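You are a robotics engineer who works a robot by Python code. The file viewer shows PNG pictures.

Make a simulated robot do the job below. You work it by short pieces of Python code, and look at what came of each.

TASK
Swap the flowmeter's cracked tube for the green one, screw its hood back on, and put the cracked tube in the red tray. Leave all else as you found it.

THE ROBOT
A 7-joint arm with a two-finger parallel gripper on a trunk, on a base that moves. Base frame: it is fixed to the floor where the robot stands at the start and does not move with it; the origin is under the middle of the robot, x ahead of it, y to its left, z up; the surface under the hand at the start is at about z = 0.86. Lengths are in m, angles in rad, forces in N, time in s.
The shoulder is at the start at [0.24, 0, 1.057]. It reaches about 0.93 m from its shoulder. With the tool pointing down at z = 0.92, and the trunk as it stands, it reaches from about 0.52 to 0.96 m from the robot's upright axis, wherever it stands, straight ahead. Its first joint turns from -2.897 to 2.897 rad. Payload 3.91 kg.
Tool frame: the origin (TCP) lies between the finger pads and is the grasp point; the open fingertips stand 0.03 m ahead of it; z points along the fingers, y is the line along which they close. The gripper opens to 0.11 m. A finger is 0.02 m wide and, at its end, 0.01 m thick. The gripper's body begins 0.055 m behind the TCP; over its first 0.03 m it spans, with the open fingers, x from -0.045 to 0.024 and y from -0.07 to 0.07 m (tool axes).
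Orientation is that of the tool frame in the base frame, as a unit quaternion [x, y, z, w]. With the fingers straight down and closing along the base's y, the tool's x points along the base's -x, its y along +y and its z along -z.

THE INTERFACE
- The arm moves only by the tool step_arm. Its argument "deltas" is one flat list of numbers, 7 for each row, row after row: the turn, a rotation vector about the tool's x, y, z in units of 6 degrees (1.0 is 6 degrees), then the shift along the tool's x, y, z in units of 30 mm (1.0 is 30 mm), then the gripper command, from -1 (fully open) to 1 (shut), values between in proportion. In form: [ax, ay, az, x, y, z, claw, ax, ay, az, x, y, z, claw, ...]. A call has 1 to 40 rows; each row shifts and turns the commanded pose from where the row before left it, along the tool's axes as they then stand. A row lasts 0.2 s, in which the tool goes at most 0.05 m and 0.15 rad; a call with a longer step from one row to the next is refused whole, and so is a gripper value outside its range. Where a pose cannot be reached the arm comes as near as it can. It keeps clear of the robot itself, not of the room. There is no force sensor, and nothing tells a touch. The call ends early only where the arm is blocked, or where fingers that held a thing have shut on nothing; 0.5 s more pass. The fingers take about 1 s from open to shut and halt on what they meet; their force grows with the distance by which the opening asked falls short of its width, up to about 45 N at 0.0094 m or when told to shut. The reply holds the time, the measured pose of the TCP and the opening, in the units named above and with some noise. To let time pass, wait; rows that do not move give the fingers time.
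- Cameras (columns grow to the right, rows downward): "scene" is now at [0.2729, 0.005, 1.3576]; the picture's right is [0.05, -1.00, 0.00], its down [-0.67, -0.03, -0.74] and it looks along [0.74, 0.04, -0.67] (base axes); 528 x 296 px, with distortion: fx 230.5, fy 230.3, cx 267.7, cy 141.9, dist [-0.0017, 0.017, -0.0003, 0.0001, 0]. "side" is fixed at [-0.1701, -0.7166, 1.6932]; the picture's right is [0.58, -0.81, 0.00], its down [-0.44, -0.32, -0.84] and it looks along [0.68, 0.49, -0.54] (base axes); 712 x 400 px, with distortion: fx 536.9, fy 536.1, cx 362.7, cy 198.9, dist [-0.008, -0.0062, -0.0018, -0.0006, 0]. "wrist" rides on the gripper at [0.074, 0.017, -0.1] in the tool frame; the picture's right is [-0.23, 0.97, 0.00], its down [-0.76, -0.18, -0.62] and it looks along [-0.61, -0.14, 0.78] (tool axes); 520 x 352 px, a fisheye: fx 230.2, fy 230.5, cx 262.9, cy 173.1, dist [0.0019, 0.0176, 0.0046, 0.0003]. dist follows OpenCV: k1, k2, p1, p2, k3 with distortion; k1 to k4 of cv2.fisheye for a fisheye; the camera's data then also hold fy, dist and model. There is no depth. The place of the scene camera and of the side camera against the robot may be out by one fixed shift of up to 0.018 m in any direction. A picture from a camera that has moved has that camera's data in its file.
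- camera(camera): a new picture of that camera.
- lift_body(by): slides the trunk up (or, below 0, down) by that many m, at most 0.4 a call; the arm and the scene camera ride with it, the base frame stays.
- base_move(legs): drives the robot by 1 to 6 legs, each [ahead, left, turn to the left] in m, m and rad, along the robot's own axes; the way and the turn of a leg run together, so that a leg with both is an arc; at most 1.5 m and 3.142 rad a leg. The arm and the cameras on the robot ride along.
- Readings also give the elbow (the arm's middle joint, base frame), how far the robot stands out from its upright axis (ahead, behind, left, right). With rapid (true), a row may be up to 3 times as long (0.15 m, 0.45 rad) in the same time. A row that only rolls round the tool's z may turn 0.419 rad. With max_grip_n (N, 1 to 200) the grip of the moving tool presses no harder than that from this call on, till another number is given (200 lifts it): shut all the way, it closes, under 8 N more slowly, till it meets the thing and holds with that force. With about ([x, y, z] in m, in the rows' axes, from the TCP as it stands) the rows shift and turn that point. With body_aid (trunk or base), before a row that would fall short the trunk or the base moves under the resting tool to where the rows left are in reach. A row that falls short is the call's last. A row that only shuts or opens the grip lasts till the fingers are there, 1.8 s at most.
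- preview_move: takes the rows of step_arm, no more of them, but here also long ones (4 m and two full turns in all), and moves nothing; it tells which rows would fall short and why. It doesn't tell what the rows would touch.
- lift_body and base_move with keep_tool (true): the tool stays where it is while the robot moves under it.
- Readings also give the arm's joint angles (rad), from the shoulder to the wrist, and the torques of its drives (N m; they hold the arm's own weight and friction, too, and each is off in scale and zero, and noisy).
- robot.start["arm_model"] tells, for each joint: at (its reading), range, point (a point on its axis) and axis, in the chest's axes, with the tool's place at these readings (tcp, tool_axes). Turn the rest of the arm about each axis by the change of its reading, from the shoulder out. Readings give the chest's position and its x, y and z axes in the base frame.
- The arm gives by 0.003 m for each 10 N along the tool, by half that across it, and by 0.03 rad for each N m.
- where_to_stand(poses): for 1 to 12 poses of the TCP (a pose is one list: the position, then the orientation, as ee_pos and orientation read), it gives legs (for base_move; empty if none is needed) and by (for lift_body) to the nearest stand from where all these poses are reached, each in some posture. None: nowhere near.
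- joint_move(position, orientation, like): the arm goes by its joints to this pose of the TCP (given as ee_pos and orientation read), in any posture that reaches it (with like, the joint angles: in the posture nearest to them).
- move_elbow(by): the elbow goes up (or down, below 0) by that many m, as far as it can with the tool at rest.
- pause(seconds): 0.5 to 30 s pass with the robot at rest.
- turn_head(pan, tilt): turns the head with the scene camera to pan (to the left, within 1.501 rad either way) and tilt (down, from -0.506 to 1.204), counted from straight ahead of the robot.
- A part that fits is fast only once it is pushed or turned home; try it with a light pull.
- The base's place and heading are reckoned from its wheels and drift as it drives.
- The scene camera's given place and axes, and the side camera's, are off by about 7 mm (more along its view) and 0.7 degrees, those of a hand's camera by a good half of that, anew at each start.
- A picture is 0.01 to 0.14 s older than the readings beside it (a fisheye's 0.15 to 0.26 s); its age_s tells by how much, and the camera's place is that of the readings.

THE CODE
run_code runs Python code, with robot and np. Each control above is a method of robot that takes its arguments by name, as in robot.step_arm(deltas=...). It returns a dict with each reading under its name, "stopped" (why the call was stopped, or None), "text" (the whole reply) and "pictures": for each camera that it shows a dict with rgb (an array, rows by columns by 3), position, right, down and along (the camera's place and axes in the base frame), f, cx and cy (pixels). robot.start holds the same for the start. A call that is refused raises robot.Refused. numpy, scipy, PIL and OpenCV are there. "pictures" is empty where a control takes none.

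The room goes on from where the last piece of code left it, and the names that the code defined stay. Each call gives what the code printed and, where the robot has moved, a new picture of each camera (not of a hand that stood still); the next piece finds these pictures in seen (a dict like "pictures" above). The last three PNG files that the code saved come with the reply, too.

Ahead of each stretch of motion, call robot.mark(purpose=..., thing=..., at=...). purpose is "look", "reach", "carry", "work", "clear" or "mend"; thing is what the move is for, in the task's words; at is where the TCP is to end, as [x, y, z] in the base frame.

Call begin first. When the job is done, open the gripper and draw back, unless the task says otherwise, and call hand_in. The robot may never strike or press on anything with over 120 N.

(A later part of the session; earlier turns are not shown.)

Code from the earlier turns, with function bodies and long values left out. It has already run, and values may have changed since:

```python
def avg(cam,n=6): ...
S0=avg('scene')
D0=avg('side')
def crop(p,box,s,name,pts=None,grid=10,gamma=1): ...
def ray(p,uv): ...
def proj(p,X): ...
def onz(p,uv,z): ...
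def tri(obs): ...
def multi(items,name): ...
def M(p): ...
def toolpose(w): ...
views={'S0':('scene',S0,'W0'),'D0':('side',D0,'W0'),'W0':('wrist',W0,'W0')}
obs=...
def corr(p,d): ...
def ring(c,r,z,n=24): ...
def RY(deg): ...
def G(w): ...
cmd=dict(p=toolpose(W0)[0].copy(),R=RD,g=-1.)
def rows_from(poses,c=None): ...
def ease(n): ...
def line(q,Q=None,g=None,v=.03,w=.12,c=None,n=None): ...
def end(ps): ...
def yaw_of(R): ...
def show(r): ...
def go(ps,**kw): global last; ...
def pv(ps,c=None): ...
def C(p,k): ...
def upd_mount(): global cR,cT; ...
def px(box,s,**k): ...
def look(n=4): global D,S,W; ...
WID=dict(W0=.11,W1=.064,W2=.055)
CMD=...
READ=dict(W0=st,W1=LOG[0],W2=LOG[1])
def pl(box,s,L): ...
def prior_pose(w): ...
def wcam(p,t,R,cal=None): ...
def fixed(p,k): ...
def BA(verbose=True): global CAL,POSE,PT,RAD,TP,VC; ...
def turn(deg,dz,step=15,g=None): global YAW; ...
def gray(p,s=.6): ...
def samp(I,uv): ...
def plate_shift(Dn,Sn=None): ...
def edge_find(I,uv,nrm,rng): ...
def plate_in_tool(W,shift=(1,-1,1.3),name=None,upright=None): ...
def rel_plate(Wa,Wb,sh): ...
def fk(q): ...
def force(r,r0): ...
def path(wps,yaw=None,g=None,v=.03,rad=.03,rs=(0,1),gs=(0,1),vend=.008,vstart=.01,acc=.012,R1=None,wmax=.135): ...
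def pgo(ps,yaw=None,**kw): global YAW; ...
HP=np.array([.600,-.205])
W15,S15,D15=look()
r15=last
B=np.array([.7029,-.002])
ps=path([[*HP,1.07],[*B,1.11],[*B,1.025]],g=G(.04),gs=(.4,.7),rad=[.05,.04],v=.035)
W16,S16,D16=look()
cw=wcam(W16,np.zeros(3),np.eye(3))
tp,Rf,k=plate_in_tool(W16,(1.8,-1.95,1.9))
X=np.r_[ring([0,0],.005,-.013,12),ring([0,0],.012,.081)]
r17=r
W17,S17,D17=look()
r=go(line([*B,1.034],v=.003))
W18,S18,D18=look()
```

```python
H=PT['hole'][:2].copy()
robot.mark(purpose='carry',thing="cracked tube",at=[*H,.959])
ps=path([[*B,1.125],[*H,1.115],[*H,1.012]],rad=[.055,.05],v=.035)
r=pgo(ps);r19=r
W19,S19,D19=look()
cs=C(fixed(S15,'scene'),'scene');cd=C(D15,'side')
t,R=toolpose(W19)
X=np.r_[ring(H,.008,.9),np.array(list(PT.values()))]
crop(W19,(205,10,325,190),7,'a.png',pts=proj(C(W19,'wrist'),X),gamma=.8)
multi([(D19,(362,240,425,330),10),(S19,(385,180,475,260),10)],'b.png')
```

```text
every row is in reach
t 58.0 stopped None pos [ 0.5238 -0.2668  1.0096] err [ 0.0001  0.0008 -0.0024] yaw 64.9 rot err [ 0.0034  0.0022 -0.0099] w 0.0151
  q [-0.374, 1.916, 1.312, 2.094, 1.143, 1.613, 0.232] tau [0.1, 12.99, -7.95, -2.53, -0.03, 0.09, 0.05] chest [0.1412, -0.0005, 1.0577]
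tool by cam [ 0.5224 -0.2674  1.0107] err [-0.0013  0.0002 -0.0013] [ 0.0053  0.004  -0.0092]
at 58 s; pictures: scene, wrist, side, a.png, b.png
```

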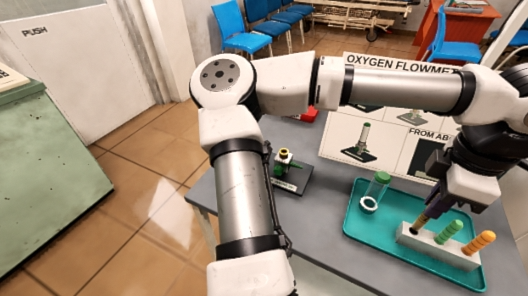

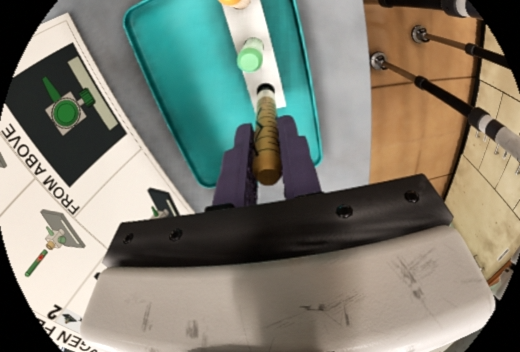

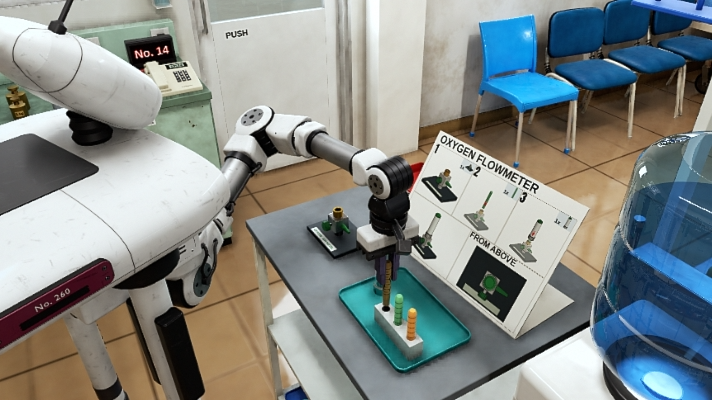

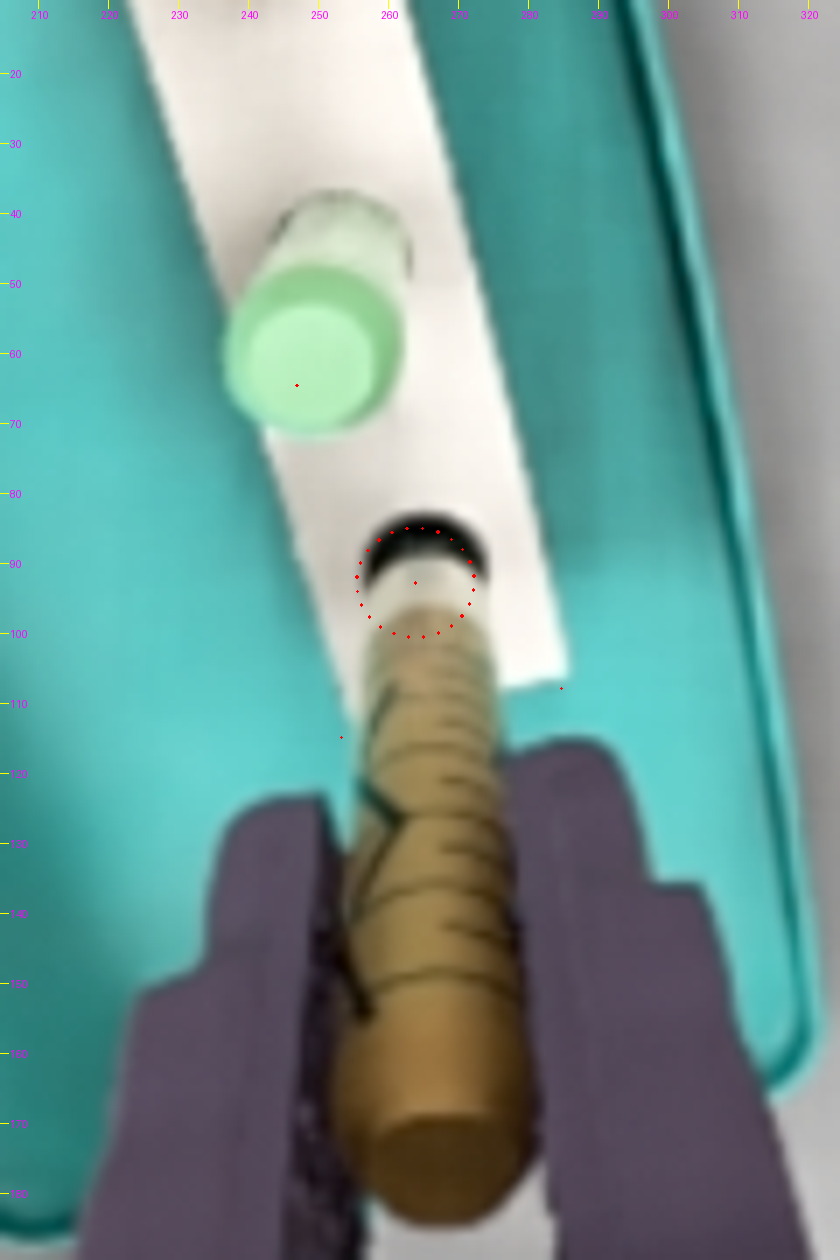

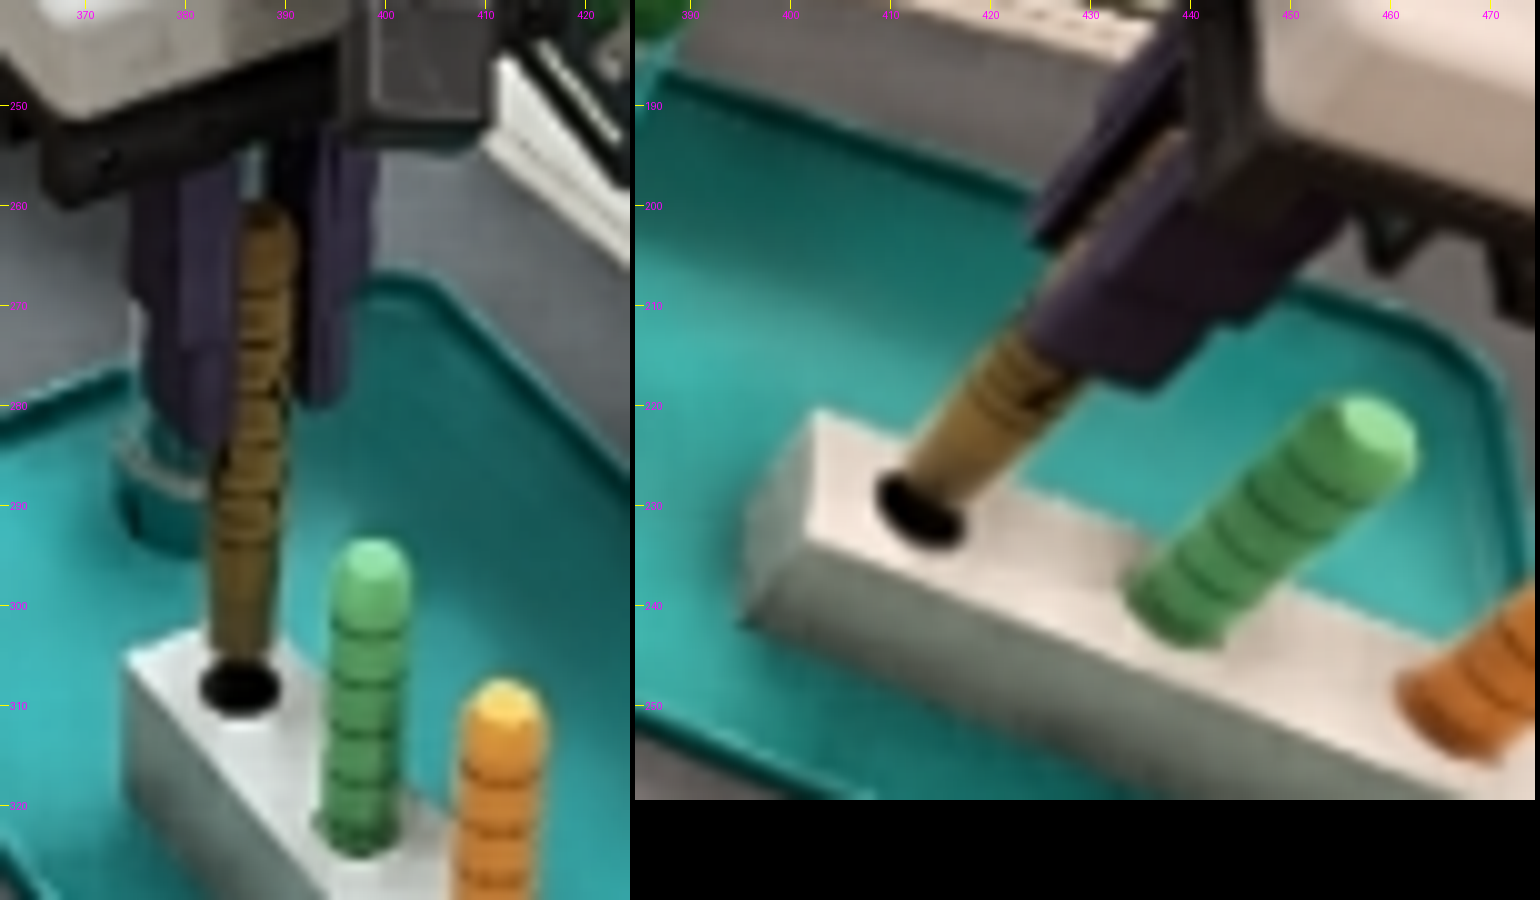

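```python
cw=wcam(W19,np.zeros(3),np.eye(3))
print('hole',onz(cw,(265.2,90.9),.110),'edge',onz(cw,(265.2,82.6),.110),onz(cw,(256.3,91),.110),onz(cw,(274.2,91),.110))
print('boss17',onz(cw,(266.2,90.7),.081),onz(cw,(251.3,103),.081),onz(cw,(281.1,103),.081))
print('tube top',onz(cw,(267.3,176.8),-.0135))
print('tube low edge',onz(cw,(265.5,88.9),.091))
print('gtop',onz(cw,(248.8,61.8),.0388), 'gbase',onz(cw,(253,45.3),.110))
views.update(W19=('wrist',W19,'W19'));WID['W19']=.015;CMD['W19']=(cmd['p'].copy(),cmd['R']);READ['W19']=last
obs['W19']=dict(hole=(265.2,90.9),rFL=(286.2,106.2),gtop=(248.8,61.8))
BA(['hole','gtop'])
```

```text
hole [ 0.0018 -0.0002  0.11  ] edge [0.0099 0.0017 0.11  ] [ 0.0036 -0.0084  0.11  ] [-0.0001  0.0081  0.11  ]
boss17 [0.0112 0.0026 0.081 ] [ 0.0034 -0.0119  0.081 ] [-0.0022  0.0124  0.081 ]
tube top [-0.0009 -0.0005 -0.0135]
tube low edge [0.0097 0.0017 0.091 ]
gtop [ 0.0456 -0.0007  0.0388] gbase [ 0.047  -0.0008  0.11  ]
S0 rms 0.21 {}
D0 rms 0.25 {}
W0 rms 0.24 {}
W1 rms 0.27 {}
S1 rms 0.36 {}
D1 rms 0.09 {}
W2 rms 0.41 {'tpp': [-1.5, -0.2], 'tmm': [1.0, 0.1]}
S2 rms 0.17 {}
W15 rms 0.13 {}
W19 rms 0.06 {}
cap W1 [ 0.09  0.03 -0.09 -0.06  0.02]
cap W2 [ 0.16 -0.04  0.1  -0.06 -0.14]
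{'scene': array([-0.019 , -0.0028,  0.0082,  0.001 ,  0.0107,  0.0054]), 'side': array([-0.0007, -0.0069,  0.0177,  0.002 , -0.0057,  0.0024]), 'wrist': array([-0.0024,  0.003 ,  0.0024, -0.0042, -0.0003, -0.0007])} [ 0.022   0.0456  0.025  -0.0615  0.03    0.0095  0.0119]
sd [0.0002 0.0006 0.0006 0.0024 0.0014 0.0013]
W0 [ 0.5534 -0.0462  1.1448] [ 0.0002 -0.0001 -0.0002] [ 0.0034 -0.0011 -0.0001]
W1 [ 0.697  -0.0002  1.0949] [-0.     -0.0002 -0.0001] [-0.003   0.0019 -0.0013]
W2 [0.7014 0.0006 1.0215] [-0.0002  0.0006  0.0015] [ 0.0022 -0.0006  0.0013]
W15 [ 0.5998 -0.2059  0.9707] [-0.0002 -0.0009 -0.0013] [-0.0002  0.0006 -0.0102]
W19 [ 0.5237 -0.2671  1.0109] [ 0.      0.0005 -0.0011] [ 0.0031  0.0015 -0.0065]
gtop [ 0.5053 -0.3085  0.9709] [0.0005 0.0005 0.001 ]
hole [ 0.5233 -0.268   0.8993] [0.0005 0.0005 0.001 ]
plate centre [0.7008 0.0001 0.8697]
at 58 s; pictures: none, as the robot has not moved
```

```python
cs=C(fixed(S15,'scene'),'scene');cd=C(D15,'side');cw=wcam(W19,np.zeros(3),np.eye(3))
t,R=POSE['W19']
Xt=np.r_[ring([-.0008,0],.005,.097,12),ring([-.0008,0],.0075,.091,12),ring([-.0008,0],.005,-.0135,12)]
X=t+Xt@R.T
multi([(D19,(372,285,400,318),22,dict(pts=proj(cd,X),gamma=.6)),(S19,(402,212,432,240),22,dict(pts=proj(cs,X),gamma=.6))],'b.png')
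multi([(D0,(372,285,400,318),22,dict(gamma=.6)),(S0,(402,212,432,240),22,dict(gamma=.6))],'c.png')
crop(W19,(245,75,290,115),20,'a.png',pts=proj(cw,Xt),gamma=.6)
```

```text
at 58 s; pictures: b.png, c.png, a.png
```

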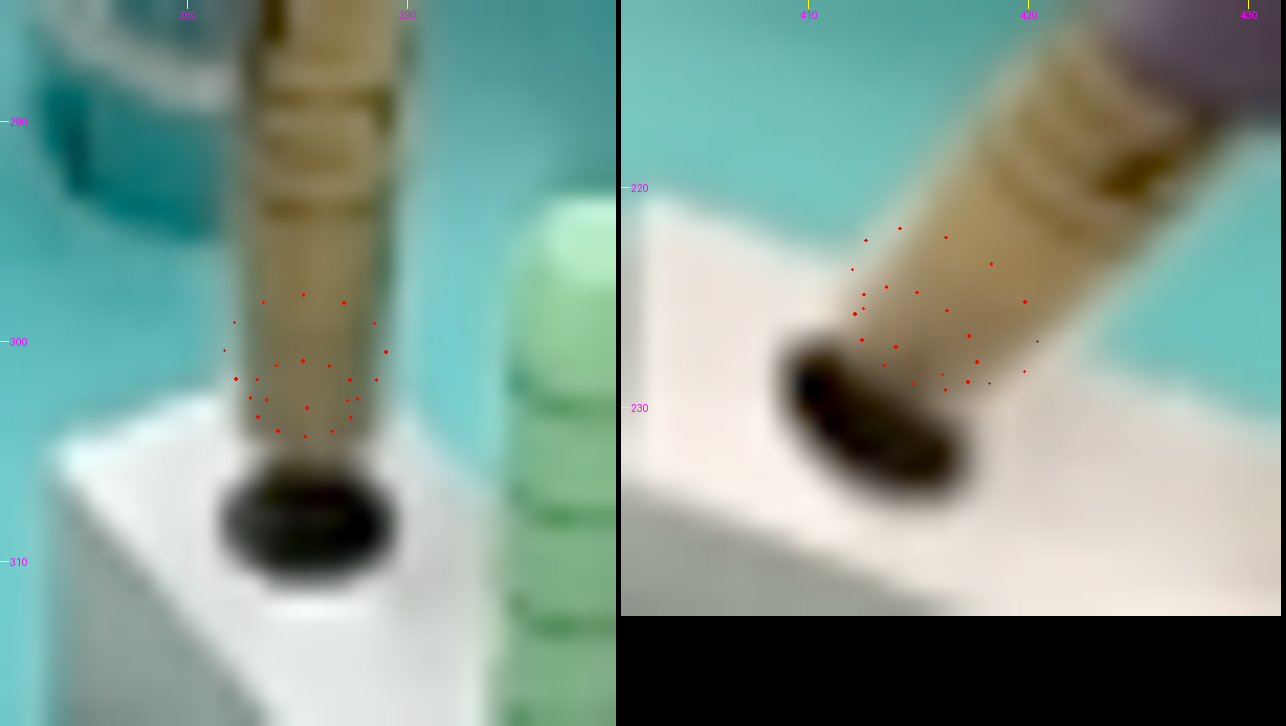

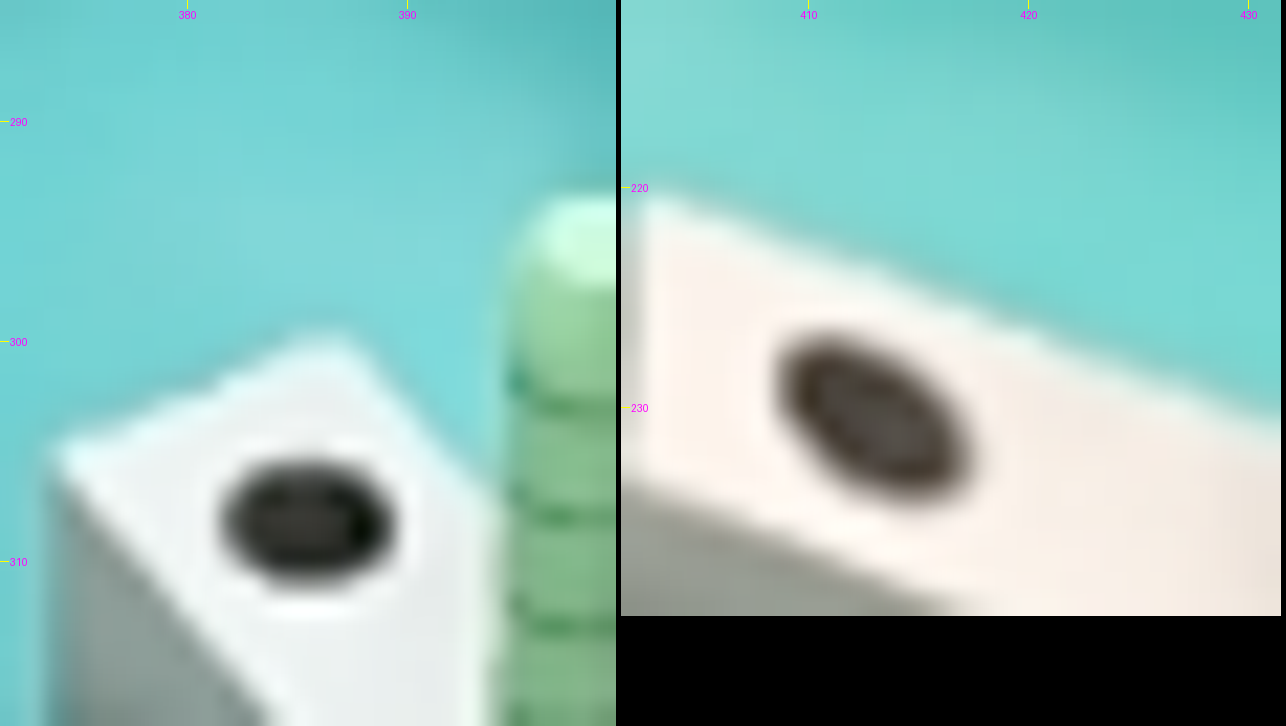

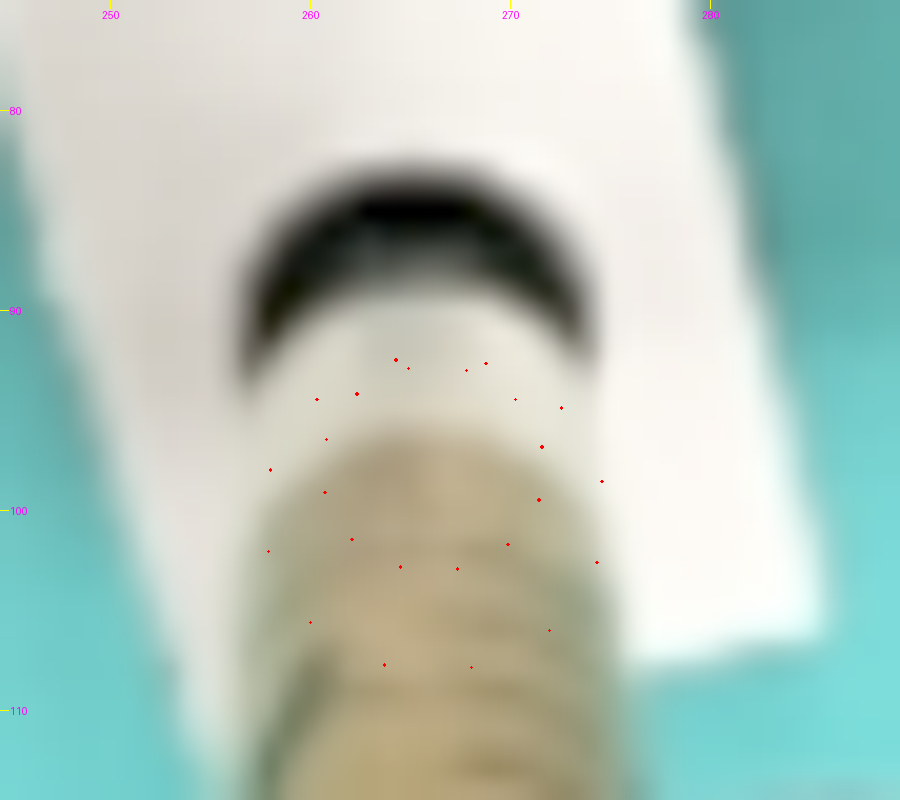

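```python
H=H+np.array([-.0005,-.0015])
ps=line([*H,1.008],n=1);ps+=line([*H,.994],v=.005,c=end(ps))
r=go(ps)
f=force(r,r19);print(f,fk(r['joint angles'])[0]-fk(r19['joint angles'])[0])
W20,S20,D20=look()
multi([(W19,(230,30,300,190),6),(W20,(230,30,300,190),6),(D20,(362,245,425,335),10)],'a.png')
```

```text
t 59.3 stopped None pos [ 0.5238 -0.2691  0.9935] err [ 0.0006 -0.     -0.0005] yaw 64.9 rot err [ 0.0023  0.0038 -0.0099] w 0.0151
  q [-0.368, 1.897, 1.347, 2.114, 1.175, 1.587, 0.223] tau [-0.09, 12.67, -7.6, -2.3, 0.05, 0.06, 0.04] chest [0.1411, -0.0005, 1.0577]
[-0.2454 -0.0069  1.4158  0.038   0.0132 -0.0099] [-0.001  -0.0015 -0.0177]
tool by cam [ 0.5241 -0.2682  0.9943] err [0.0009 0.0008 0.0003] [ 0.0051  0.001  -0.0095]
at 59 s; pictures: scene, wrist, side, a.png
```

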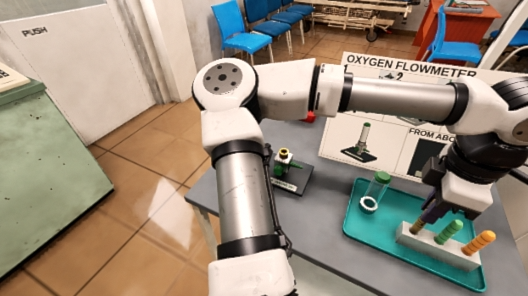

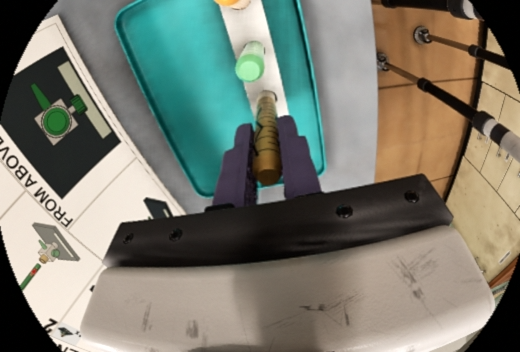

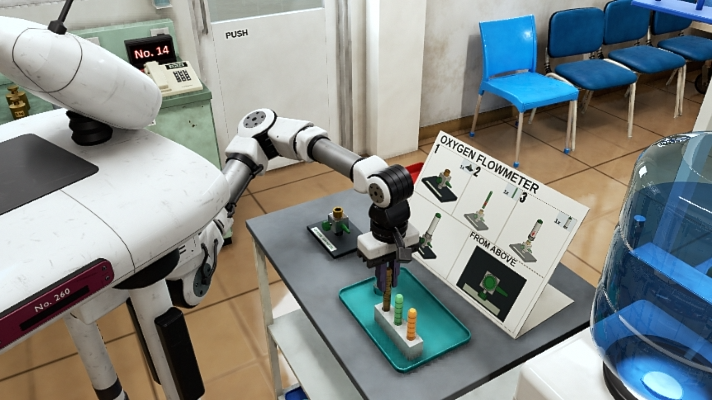

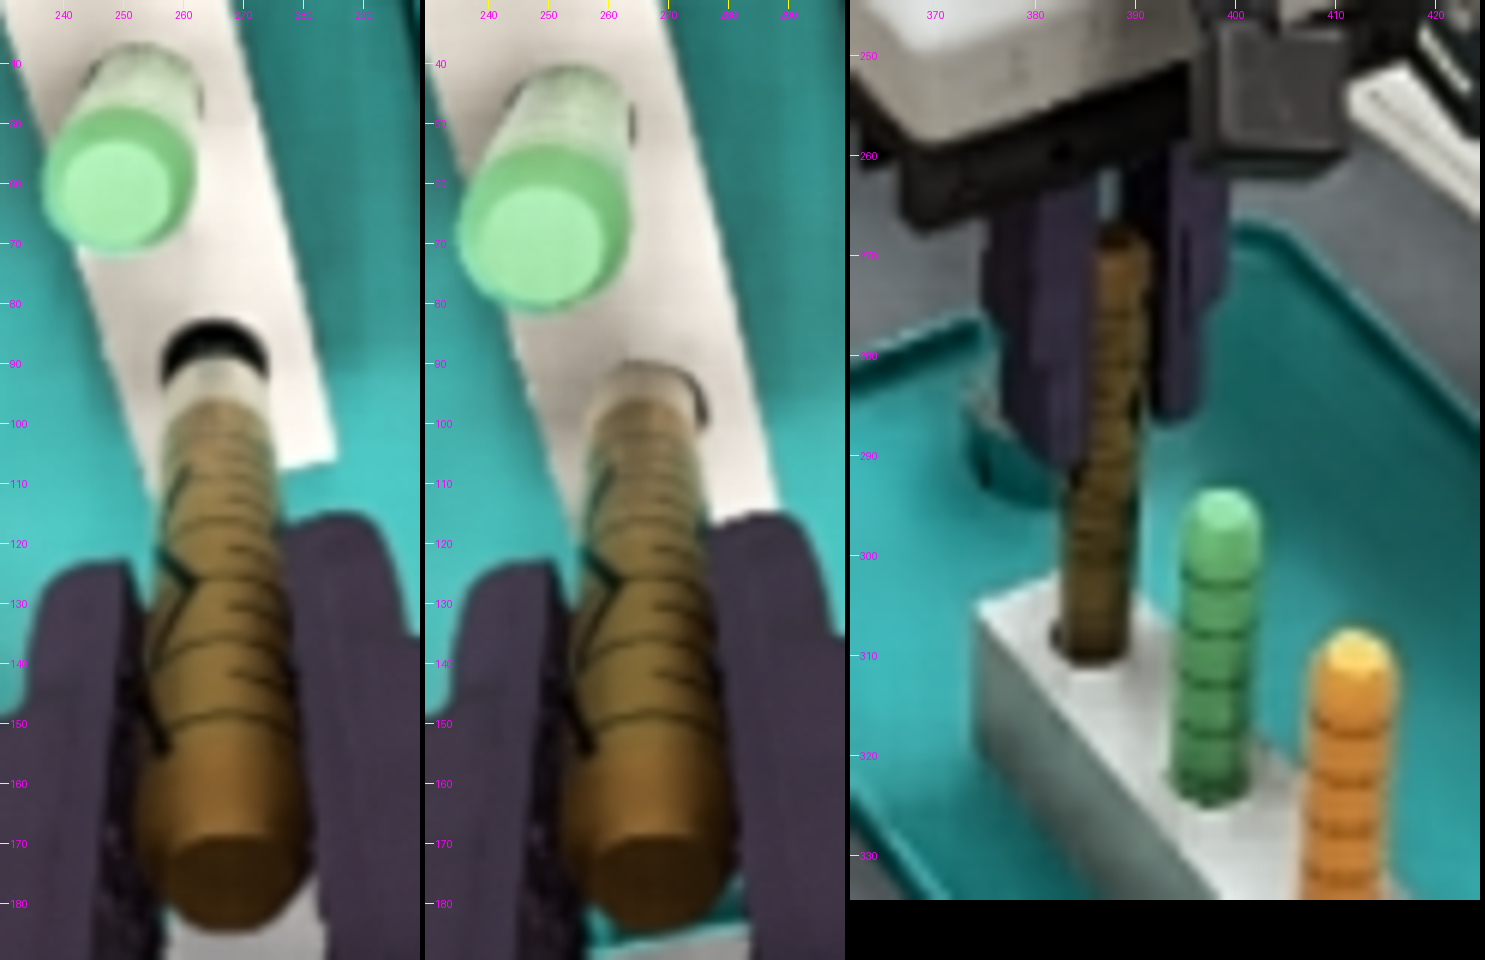

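```python
H=H+np.array([-.0005,.0003])
r=go(line([*H,.9595],v=.01));print(force(r,r19))
W21,S21,D21=look()
assert r['ee_pos'][2]<.964
robot.mark(purpose='clear',thing="cracked tube",at=[*H,.9595])
r=go([(cmd['p'],cmd['R'],G(.04))])
Gp=H+(PT['gtop']-PT['hole'])[:2]
print(Gp)
robot.mark(purpose='reach',thing="green tube",at=[*Gp,.9585])
r=pgo(line([*Gp,.9585],v=.015))
W22,S22,D22=look()
multi([(W21,(230,30,300,190),6),(W22,(230,30,300,190),6),(W16,(230,30,300,190),6)],'a.png')
multi([(D21,(362,255,430,365),9),(D22,(362,255,430,365),9)],'b.png')
```

```text
t 60.7 stopped None pos [ 0.5222 -0.2678  0.9611] err [-0.0005  0.001   0.0016] yaw 64.9 rot err [ 0.0017  0.0011 -0.0099] w 0.0151
  q [-0.363, 1.864, 1.415, 2.15, 1.239, 1.539, 0.204] tau [0.3, 13.13, -7.5, -1.59, 0.03, 0.07, 0.01] chest [0.1411, -0.0005, 1.0577]
[ 0.8151  0.0263  1.6704  0.0075  0.1782 -0.0374]
tool by cam [ 0.5223 -0.2691  0.9612] err [-0.0003 -0.0003  0.0017] [ 0.0041  0.0022 -0.0091]
t 61.5 stopped None pos [ 0.5221 -0.2679  0.9611] err [-0.0006  0.0009  0.0016] yaw 64.9 rot err [ 0.0017  0.0011 -0.0099] w 0.0401
  q [-0.363, 1.864, 1.415, 2.15, 1.239, 1.538, 0.204] tau [0.21, 13.13, -7.68, -1.93, 0.0, 0.13, 0.06] chest [0.1411, -0.0005, 1.0577]
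[ 0.5046 -0.3092]
every row is in reach
t 62.7 stopped None pos [ 0.5028 -0.3088  0.9591] err [-0.0018  0.0004  0.0006] yaw 64.9 rot err [ 0.0034  0.0022 -0.0099] w 0.0401
  q [-0.23, 1.881, 1.447, 2.096, 1.239, 1.524, 0.131] tau [0.26, 13.42, -7.8, -2.12, 0.06, 0.04, 0.05] chest [0.1411, -0.0005, 1.0577]
tool by cam [ 0.5039 -0.3077  0.959 ] err [-0.0007  0.0015  0.0005] [ 0.0063  0.002  -0.0096]
at 63 s; pictures: scene, wrist, side, a.png, b.png
```

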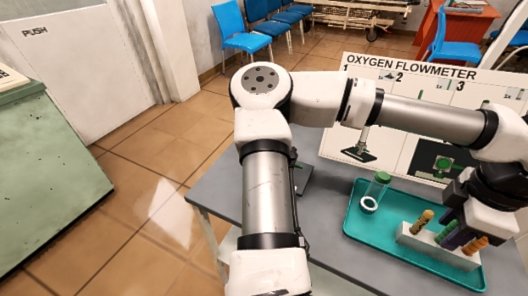

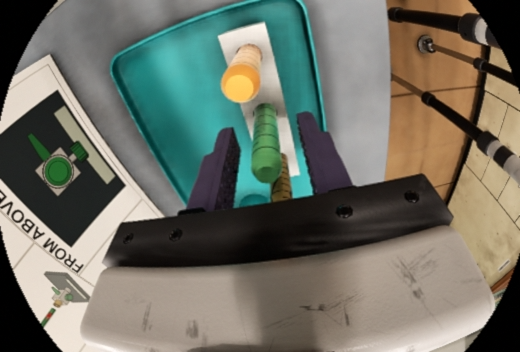

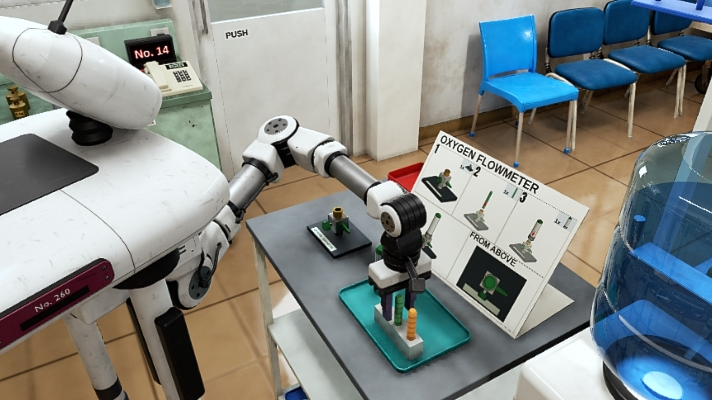

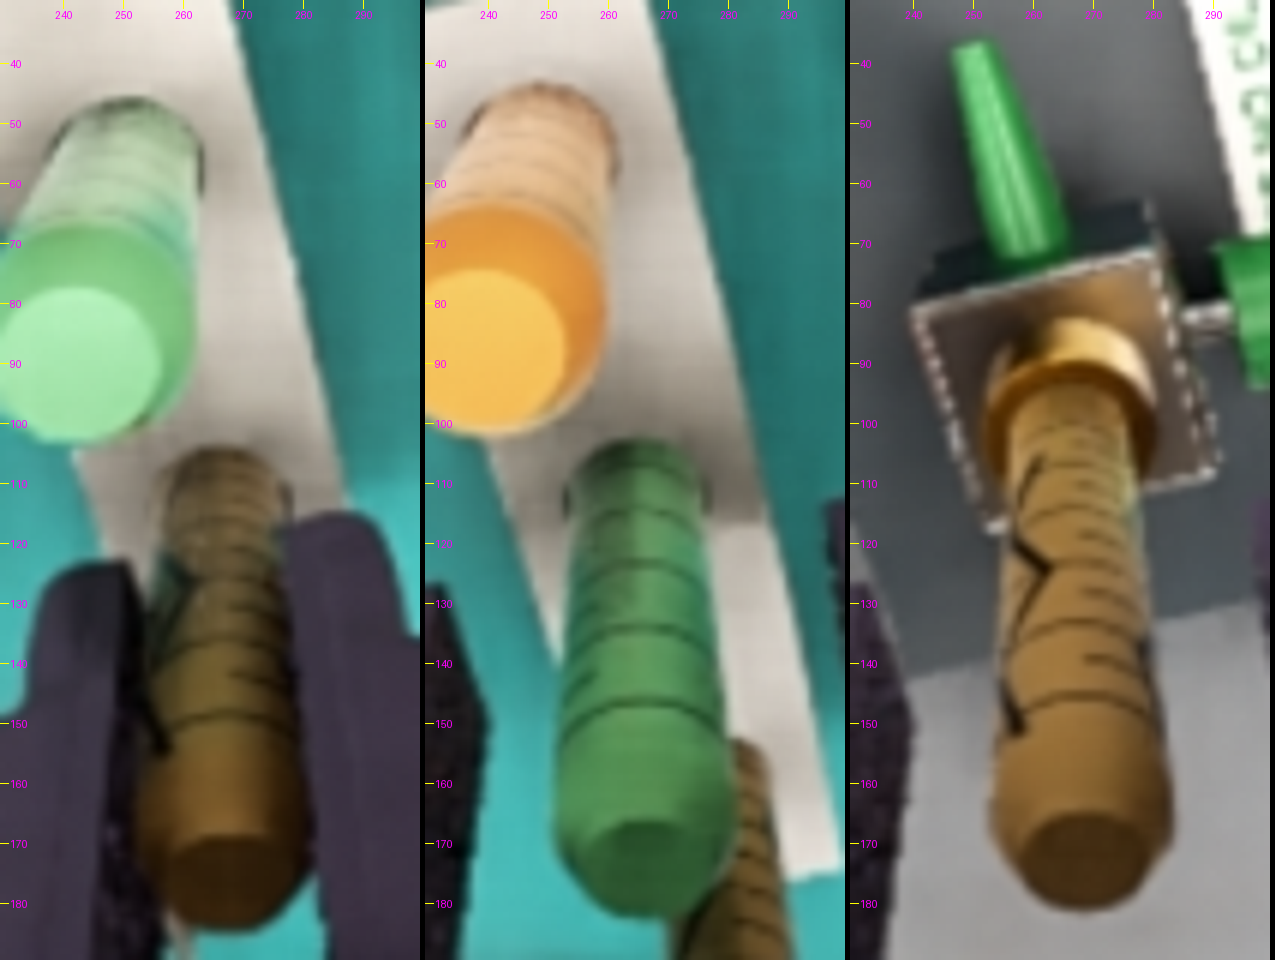

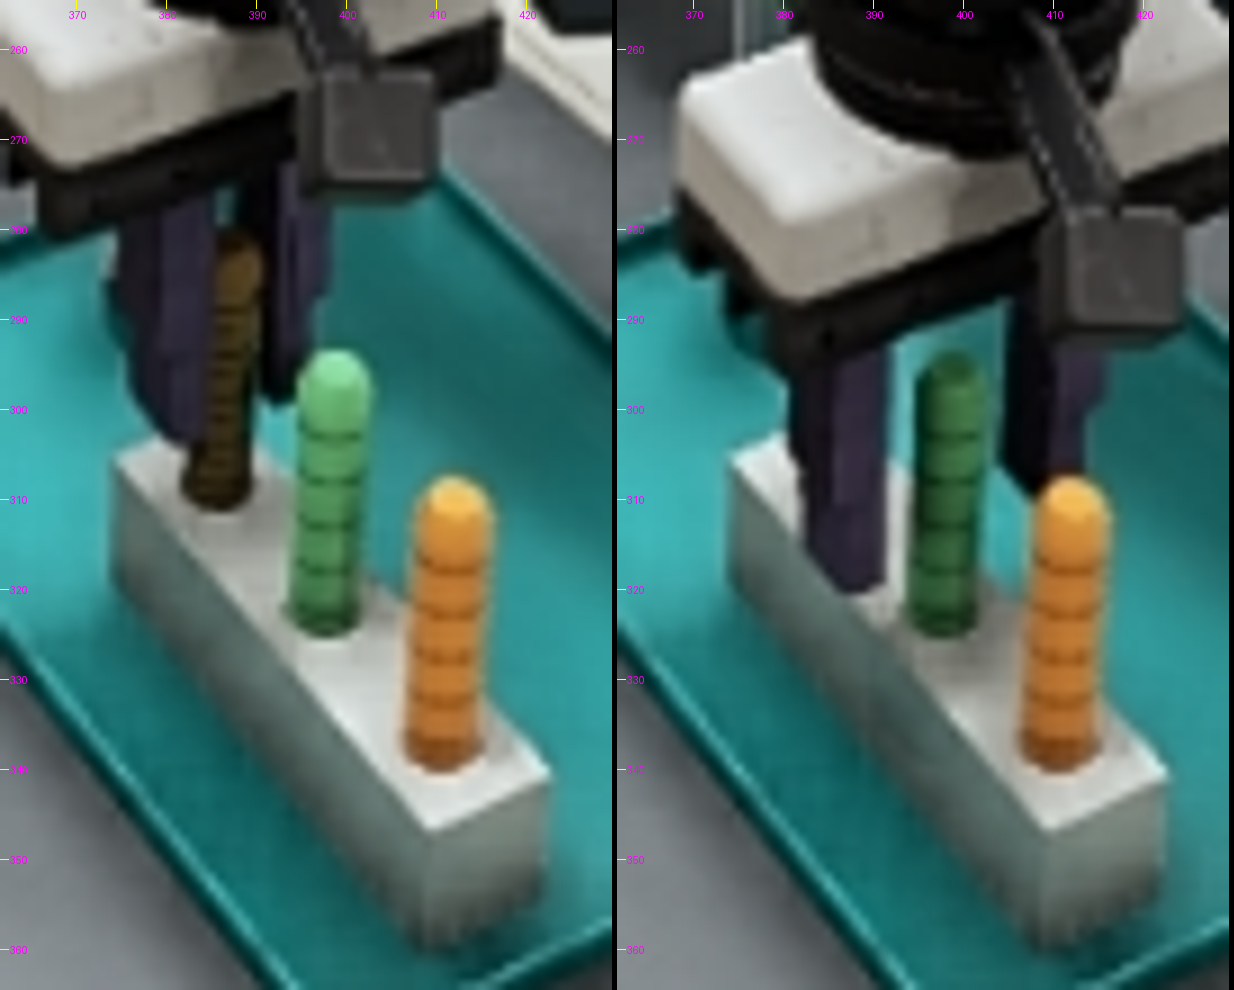

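```python
Gp=Gp+[.0007,-.0003]
r=go([(np.r_[Gp,.9585],cmd['R'],G(.03)),(np.r_[Gp,.9585],cmd['R'],1.)],max_grip_n=25)
W23,S23,D23=look()
robot.mark(purpose='carry',thing="green tube",at=[*B,1.025])
ps=path([[*Gp,1.135],[*B,1.135],[*B,1.058]],rad=[.05,.045],v=.035,vstart=.006)
r=pgo(ps);r24=r
W24,S24,D24=look()
cw=wcam(W24,np.zeros(3),np.eye(3))
multi([(W23,(230,60,300,190),7),(W24,(230,60,300,190),7,dict(pts=proj(cw,ring([0,0],.0122,r['ee_pos'][2]-.944)))),(W17,(230,60,300,190),7)],'a.png')
multi([(D24,(318,155,358,230),12),(S24,(265,105,305,175),12)],'b.png')
```

```text
t 64.6 stopped None pos [ 0.5043 -0.3077  0.9602] err [-0.001   0.0018  0.0017] yaw 65.1 rot err [ 0.0034  0.0022 -0.0071] w 0.0149
  q [-0.232, 1.88, 1.447, 2.094, 1.241, 1.524, 0.133] tau [0.39, 13.37, -7.72, -1.89, 0.02, 0.13, 0.08] chest [0.1411, -0.0005, 1.0577]
tool by cam [ 0.5044 -0.309   0.9588] err [-0.0009  0.0005  0.0003] [ 0.0043  0.0029 -0.0062]
every row is in reach
t 69.7 stopped None pos [ 0.7046 -0.0032  1.0567] err [ 0.0017 -0.0012 -0.0013] yaw 65.3 rot err [ 0.0017  0.0011 -0.0044] w 0.0149
  q [-0.935, 1.85, 1.255, 1.784, 1.223, 1.808, 1.07] tau [-0.05, 15.21, -8.38, -1.44, -0.03, 0.12, 0.02] chest [0.1412, -0.0005, 1.0576]
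tool by cam [ 0.7034 -0.0029  1.0583] err [ 0.0005 -0.0009  0.0003] [ 0.0033  0.0011 -0.0062]
at 70 s; pictures: scene, wrist, side, a.png, b.png
```

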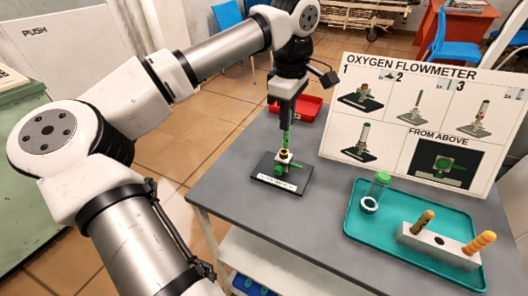

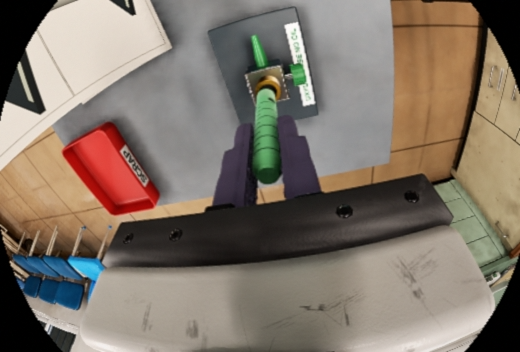

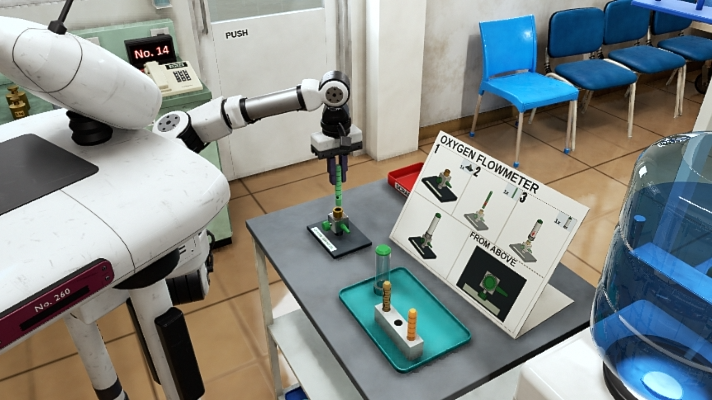

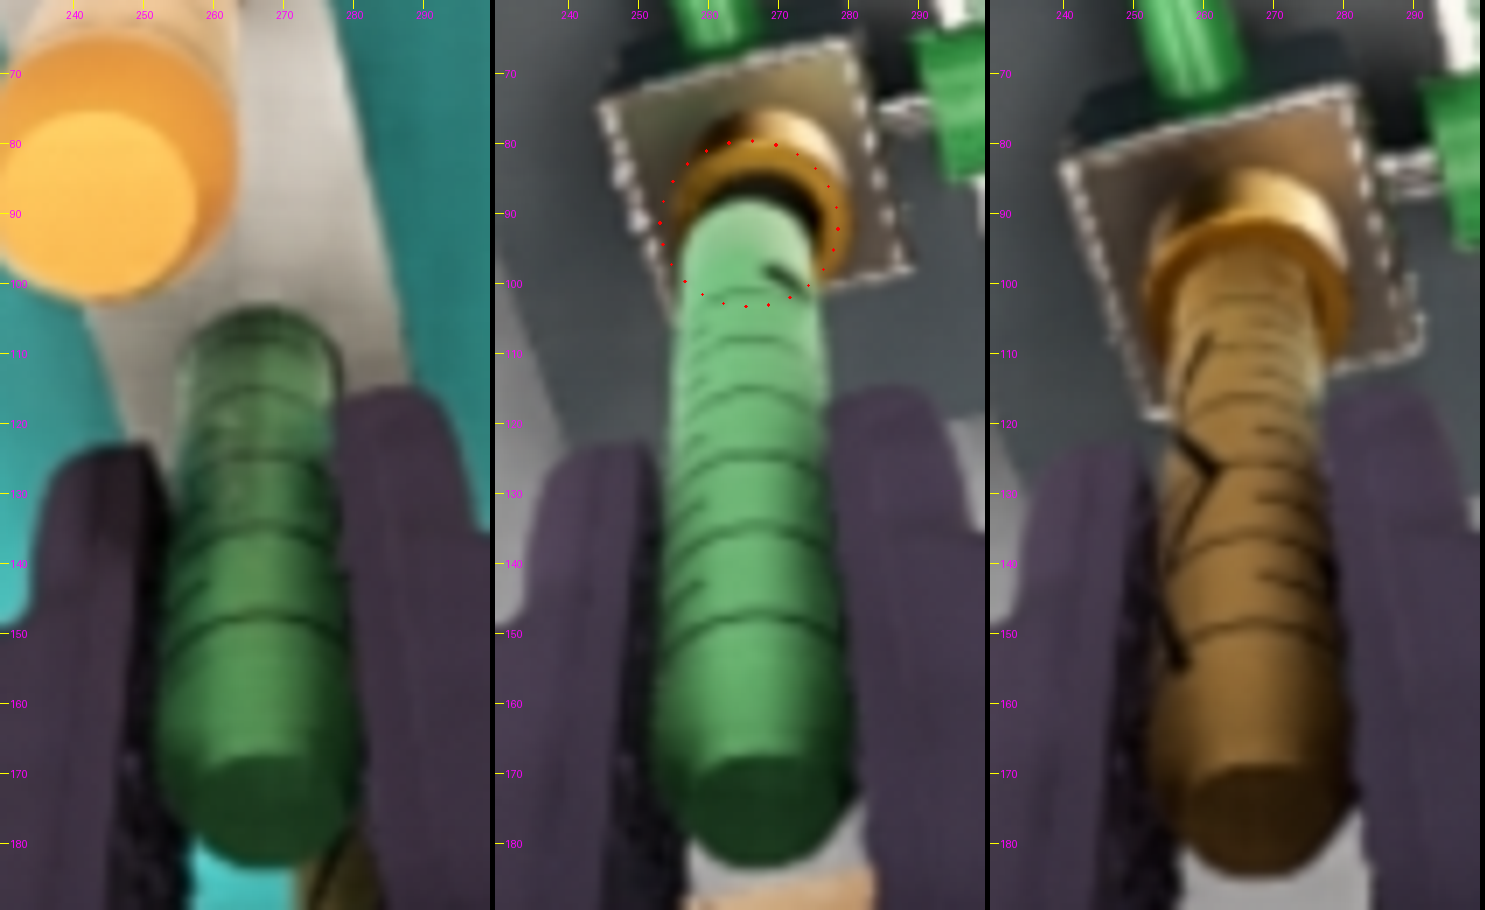

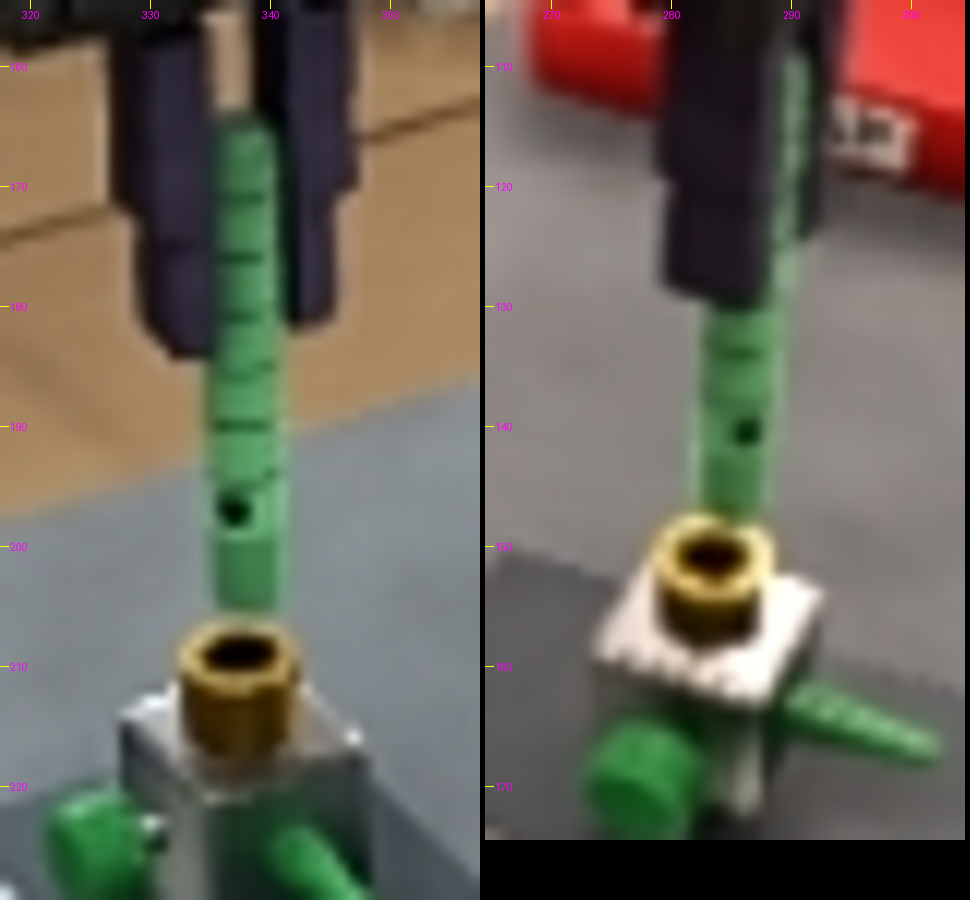

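```python
B2=B+[-.0012,.0009]
r=go(line([*B2,1.047],v=.005));r25=r
W25,S25,D25=look()
multi([(W25,(240,65,295,125),14,dict(pts=proj(cw,ring([0,0],.0122,r['ee_pos'][2]-.944)))),(D25,(323,185,353,225),14),(S25,(270,130,298,165),14)],'a.png')
```

```text
t 70.8 stopped None pos [ 0.7035 -0.001   1.0475] err [0.0018 0.0001 0.0005] yaw 65.3 rot err [ 0.0011 -0.0017 -0.0044] w 0.0148
  q [-0.944, 1.836, 1.267, 1.799, 1.237, 1.796, 1.07] tau [0.35, 15.6, -8.13, -1.55, -0.04, 0.14, 0.06] chest [0.1411, -0.0005, 1.0576]
tool by cam [ 0.703  -0.0016  1.0472] err [ 0.0013 -0.0005  0.0002] [ 0.0048  0.0008 -0.0047]
at 71 s; pictures: scene, wrist, side, a.png
```

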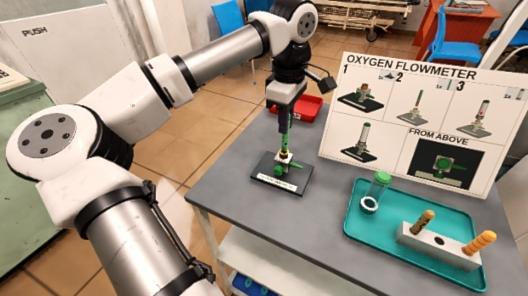

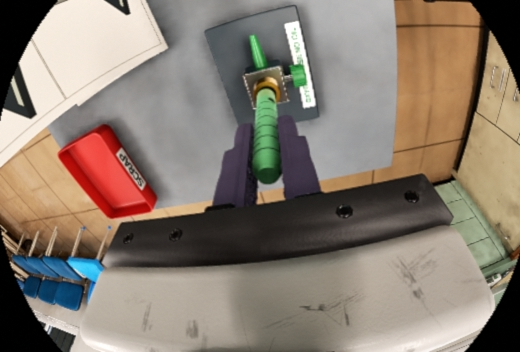

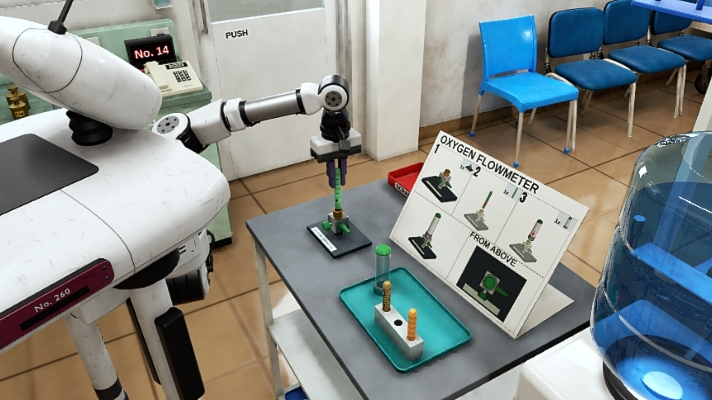

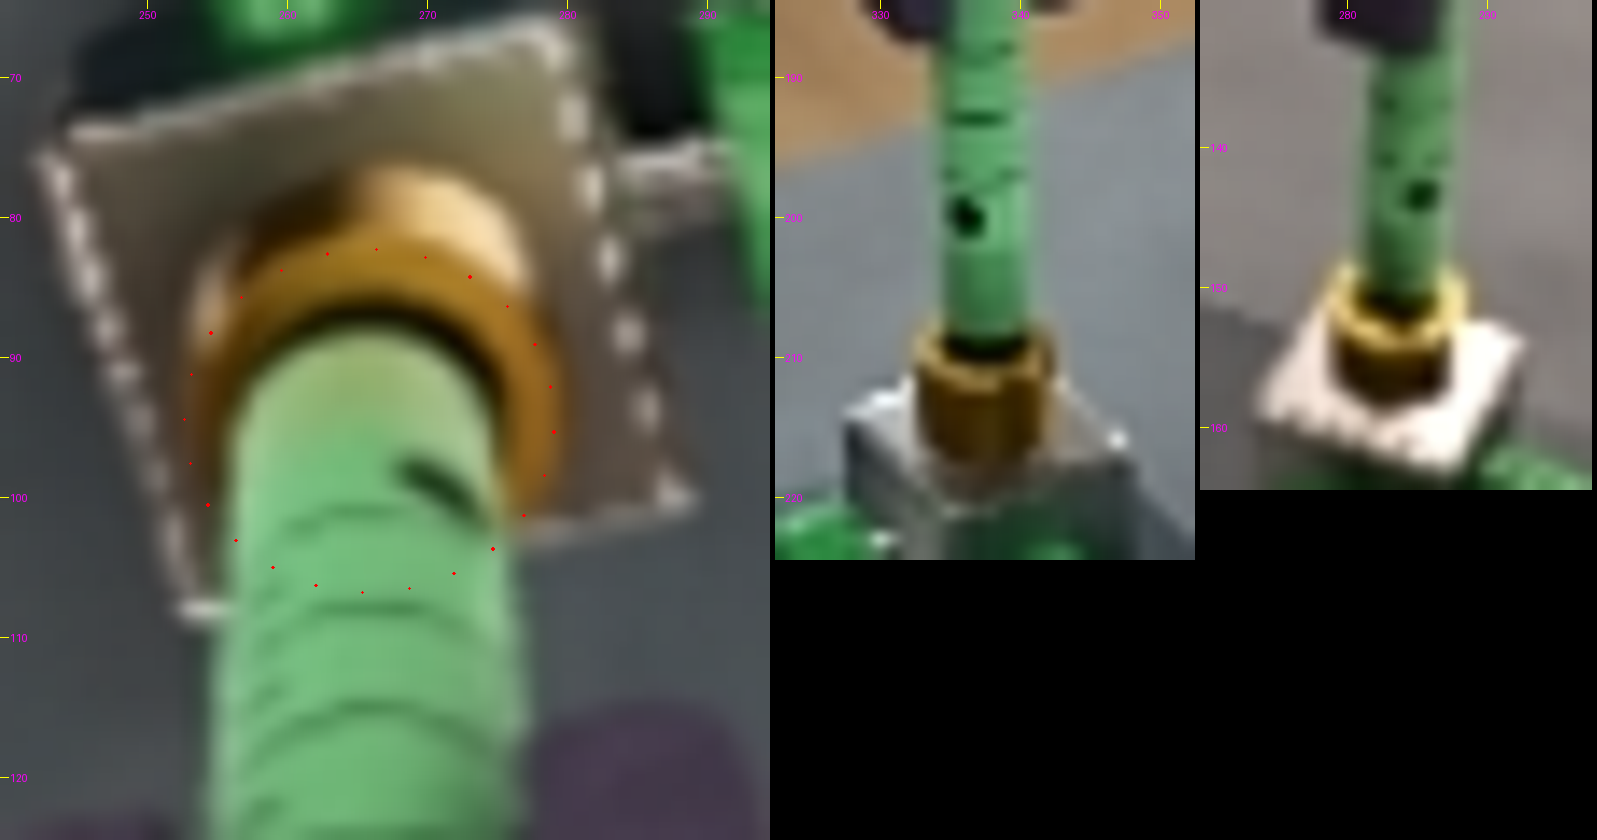

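```python
B2=B2+[-.0004,-.0001]
robot.mark(purpose='work',thing="green tube",at=[*B2,1.021])
r=go(line([*B2,1.0205],v=.004));r26=r
print(force(r,r25),fk(r['joint angles'])[0]+[.1411,-.0005,1.0576],fk(r17['joint angles'])[0]+[.1411,-.0005,1.0576])
W26,S26,D26=look()
print(plate_shift(D26,S26),rel_plate(W17,W26,(1.8,-1.9,1.9)))
multi([(W25,(230,60,300,190),7),(W26,(230,60,300,190),7),(W17,(230,60,300,190),7)],'a.png')
multi([(D26,(318,165,358,230),12),(D17,(318,165,358,230),12)],'b.png')
```

```text
t 72.8 stopped None pos [ 0.7022 -0.0014  1.0252] err [ 0.0009 -0.0002  0.0047] yaw 65.3 rot err [-0.0006 -0.0028 -0.0044] w 0.0148
  q [-0.951, 1.805, 1.299, 1.834, 1.271, 1.765, 1.059] tau [0.95, 11.9, -3.97, -0.78, 0.17, -0.15, 0.08] chest [0.1398, -0.0012, 1.057]
[-1.8903  0.7653 12.3461 -0.0172 -0.0304  0.0203] [ 0.7042 -0.0014  1.0247] [ 0.704  -0.0023  1.0254]
tool by cam [ 0.7021 -0.0014  1.0248] err [ 0.0008 -0.0002  0.0043] [ 0.0035 -0.0006 -0.0046]
[array([ 1.85, -1.84,  1.9 ]), array([ 1.47, -1.74,  2.04])] [ 0.1917  0.0825  0.323  -0.0385 -0.0888  0.3013  0.997  -1.8505]
at 73 s; pictures: scene, wrist, side, a.png, b.png
```

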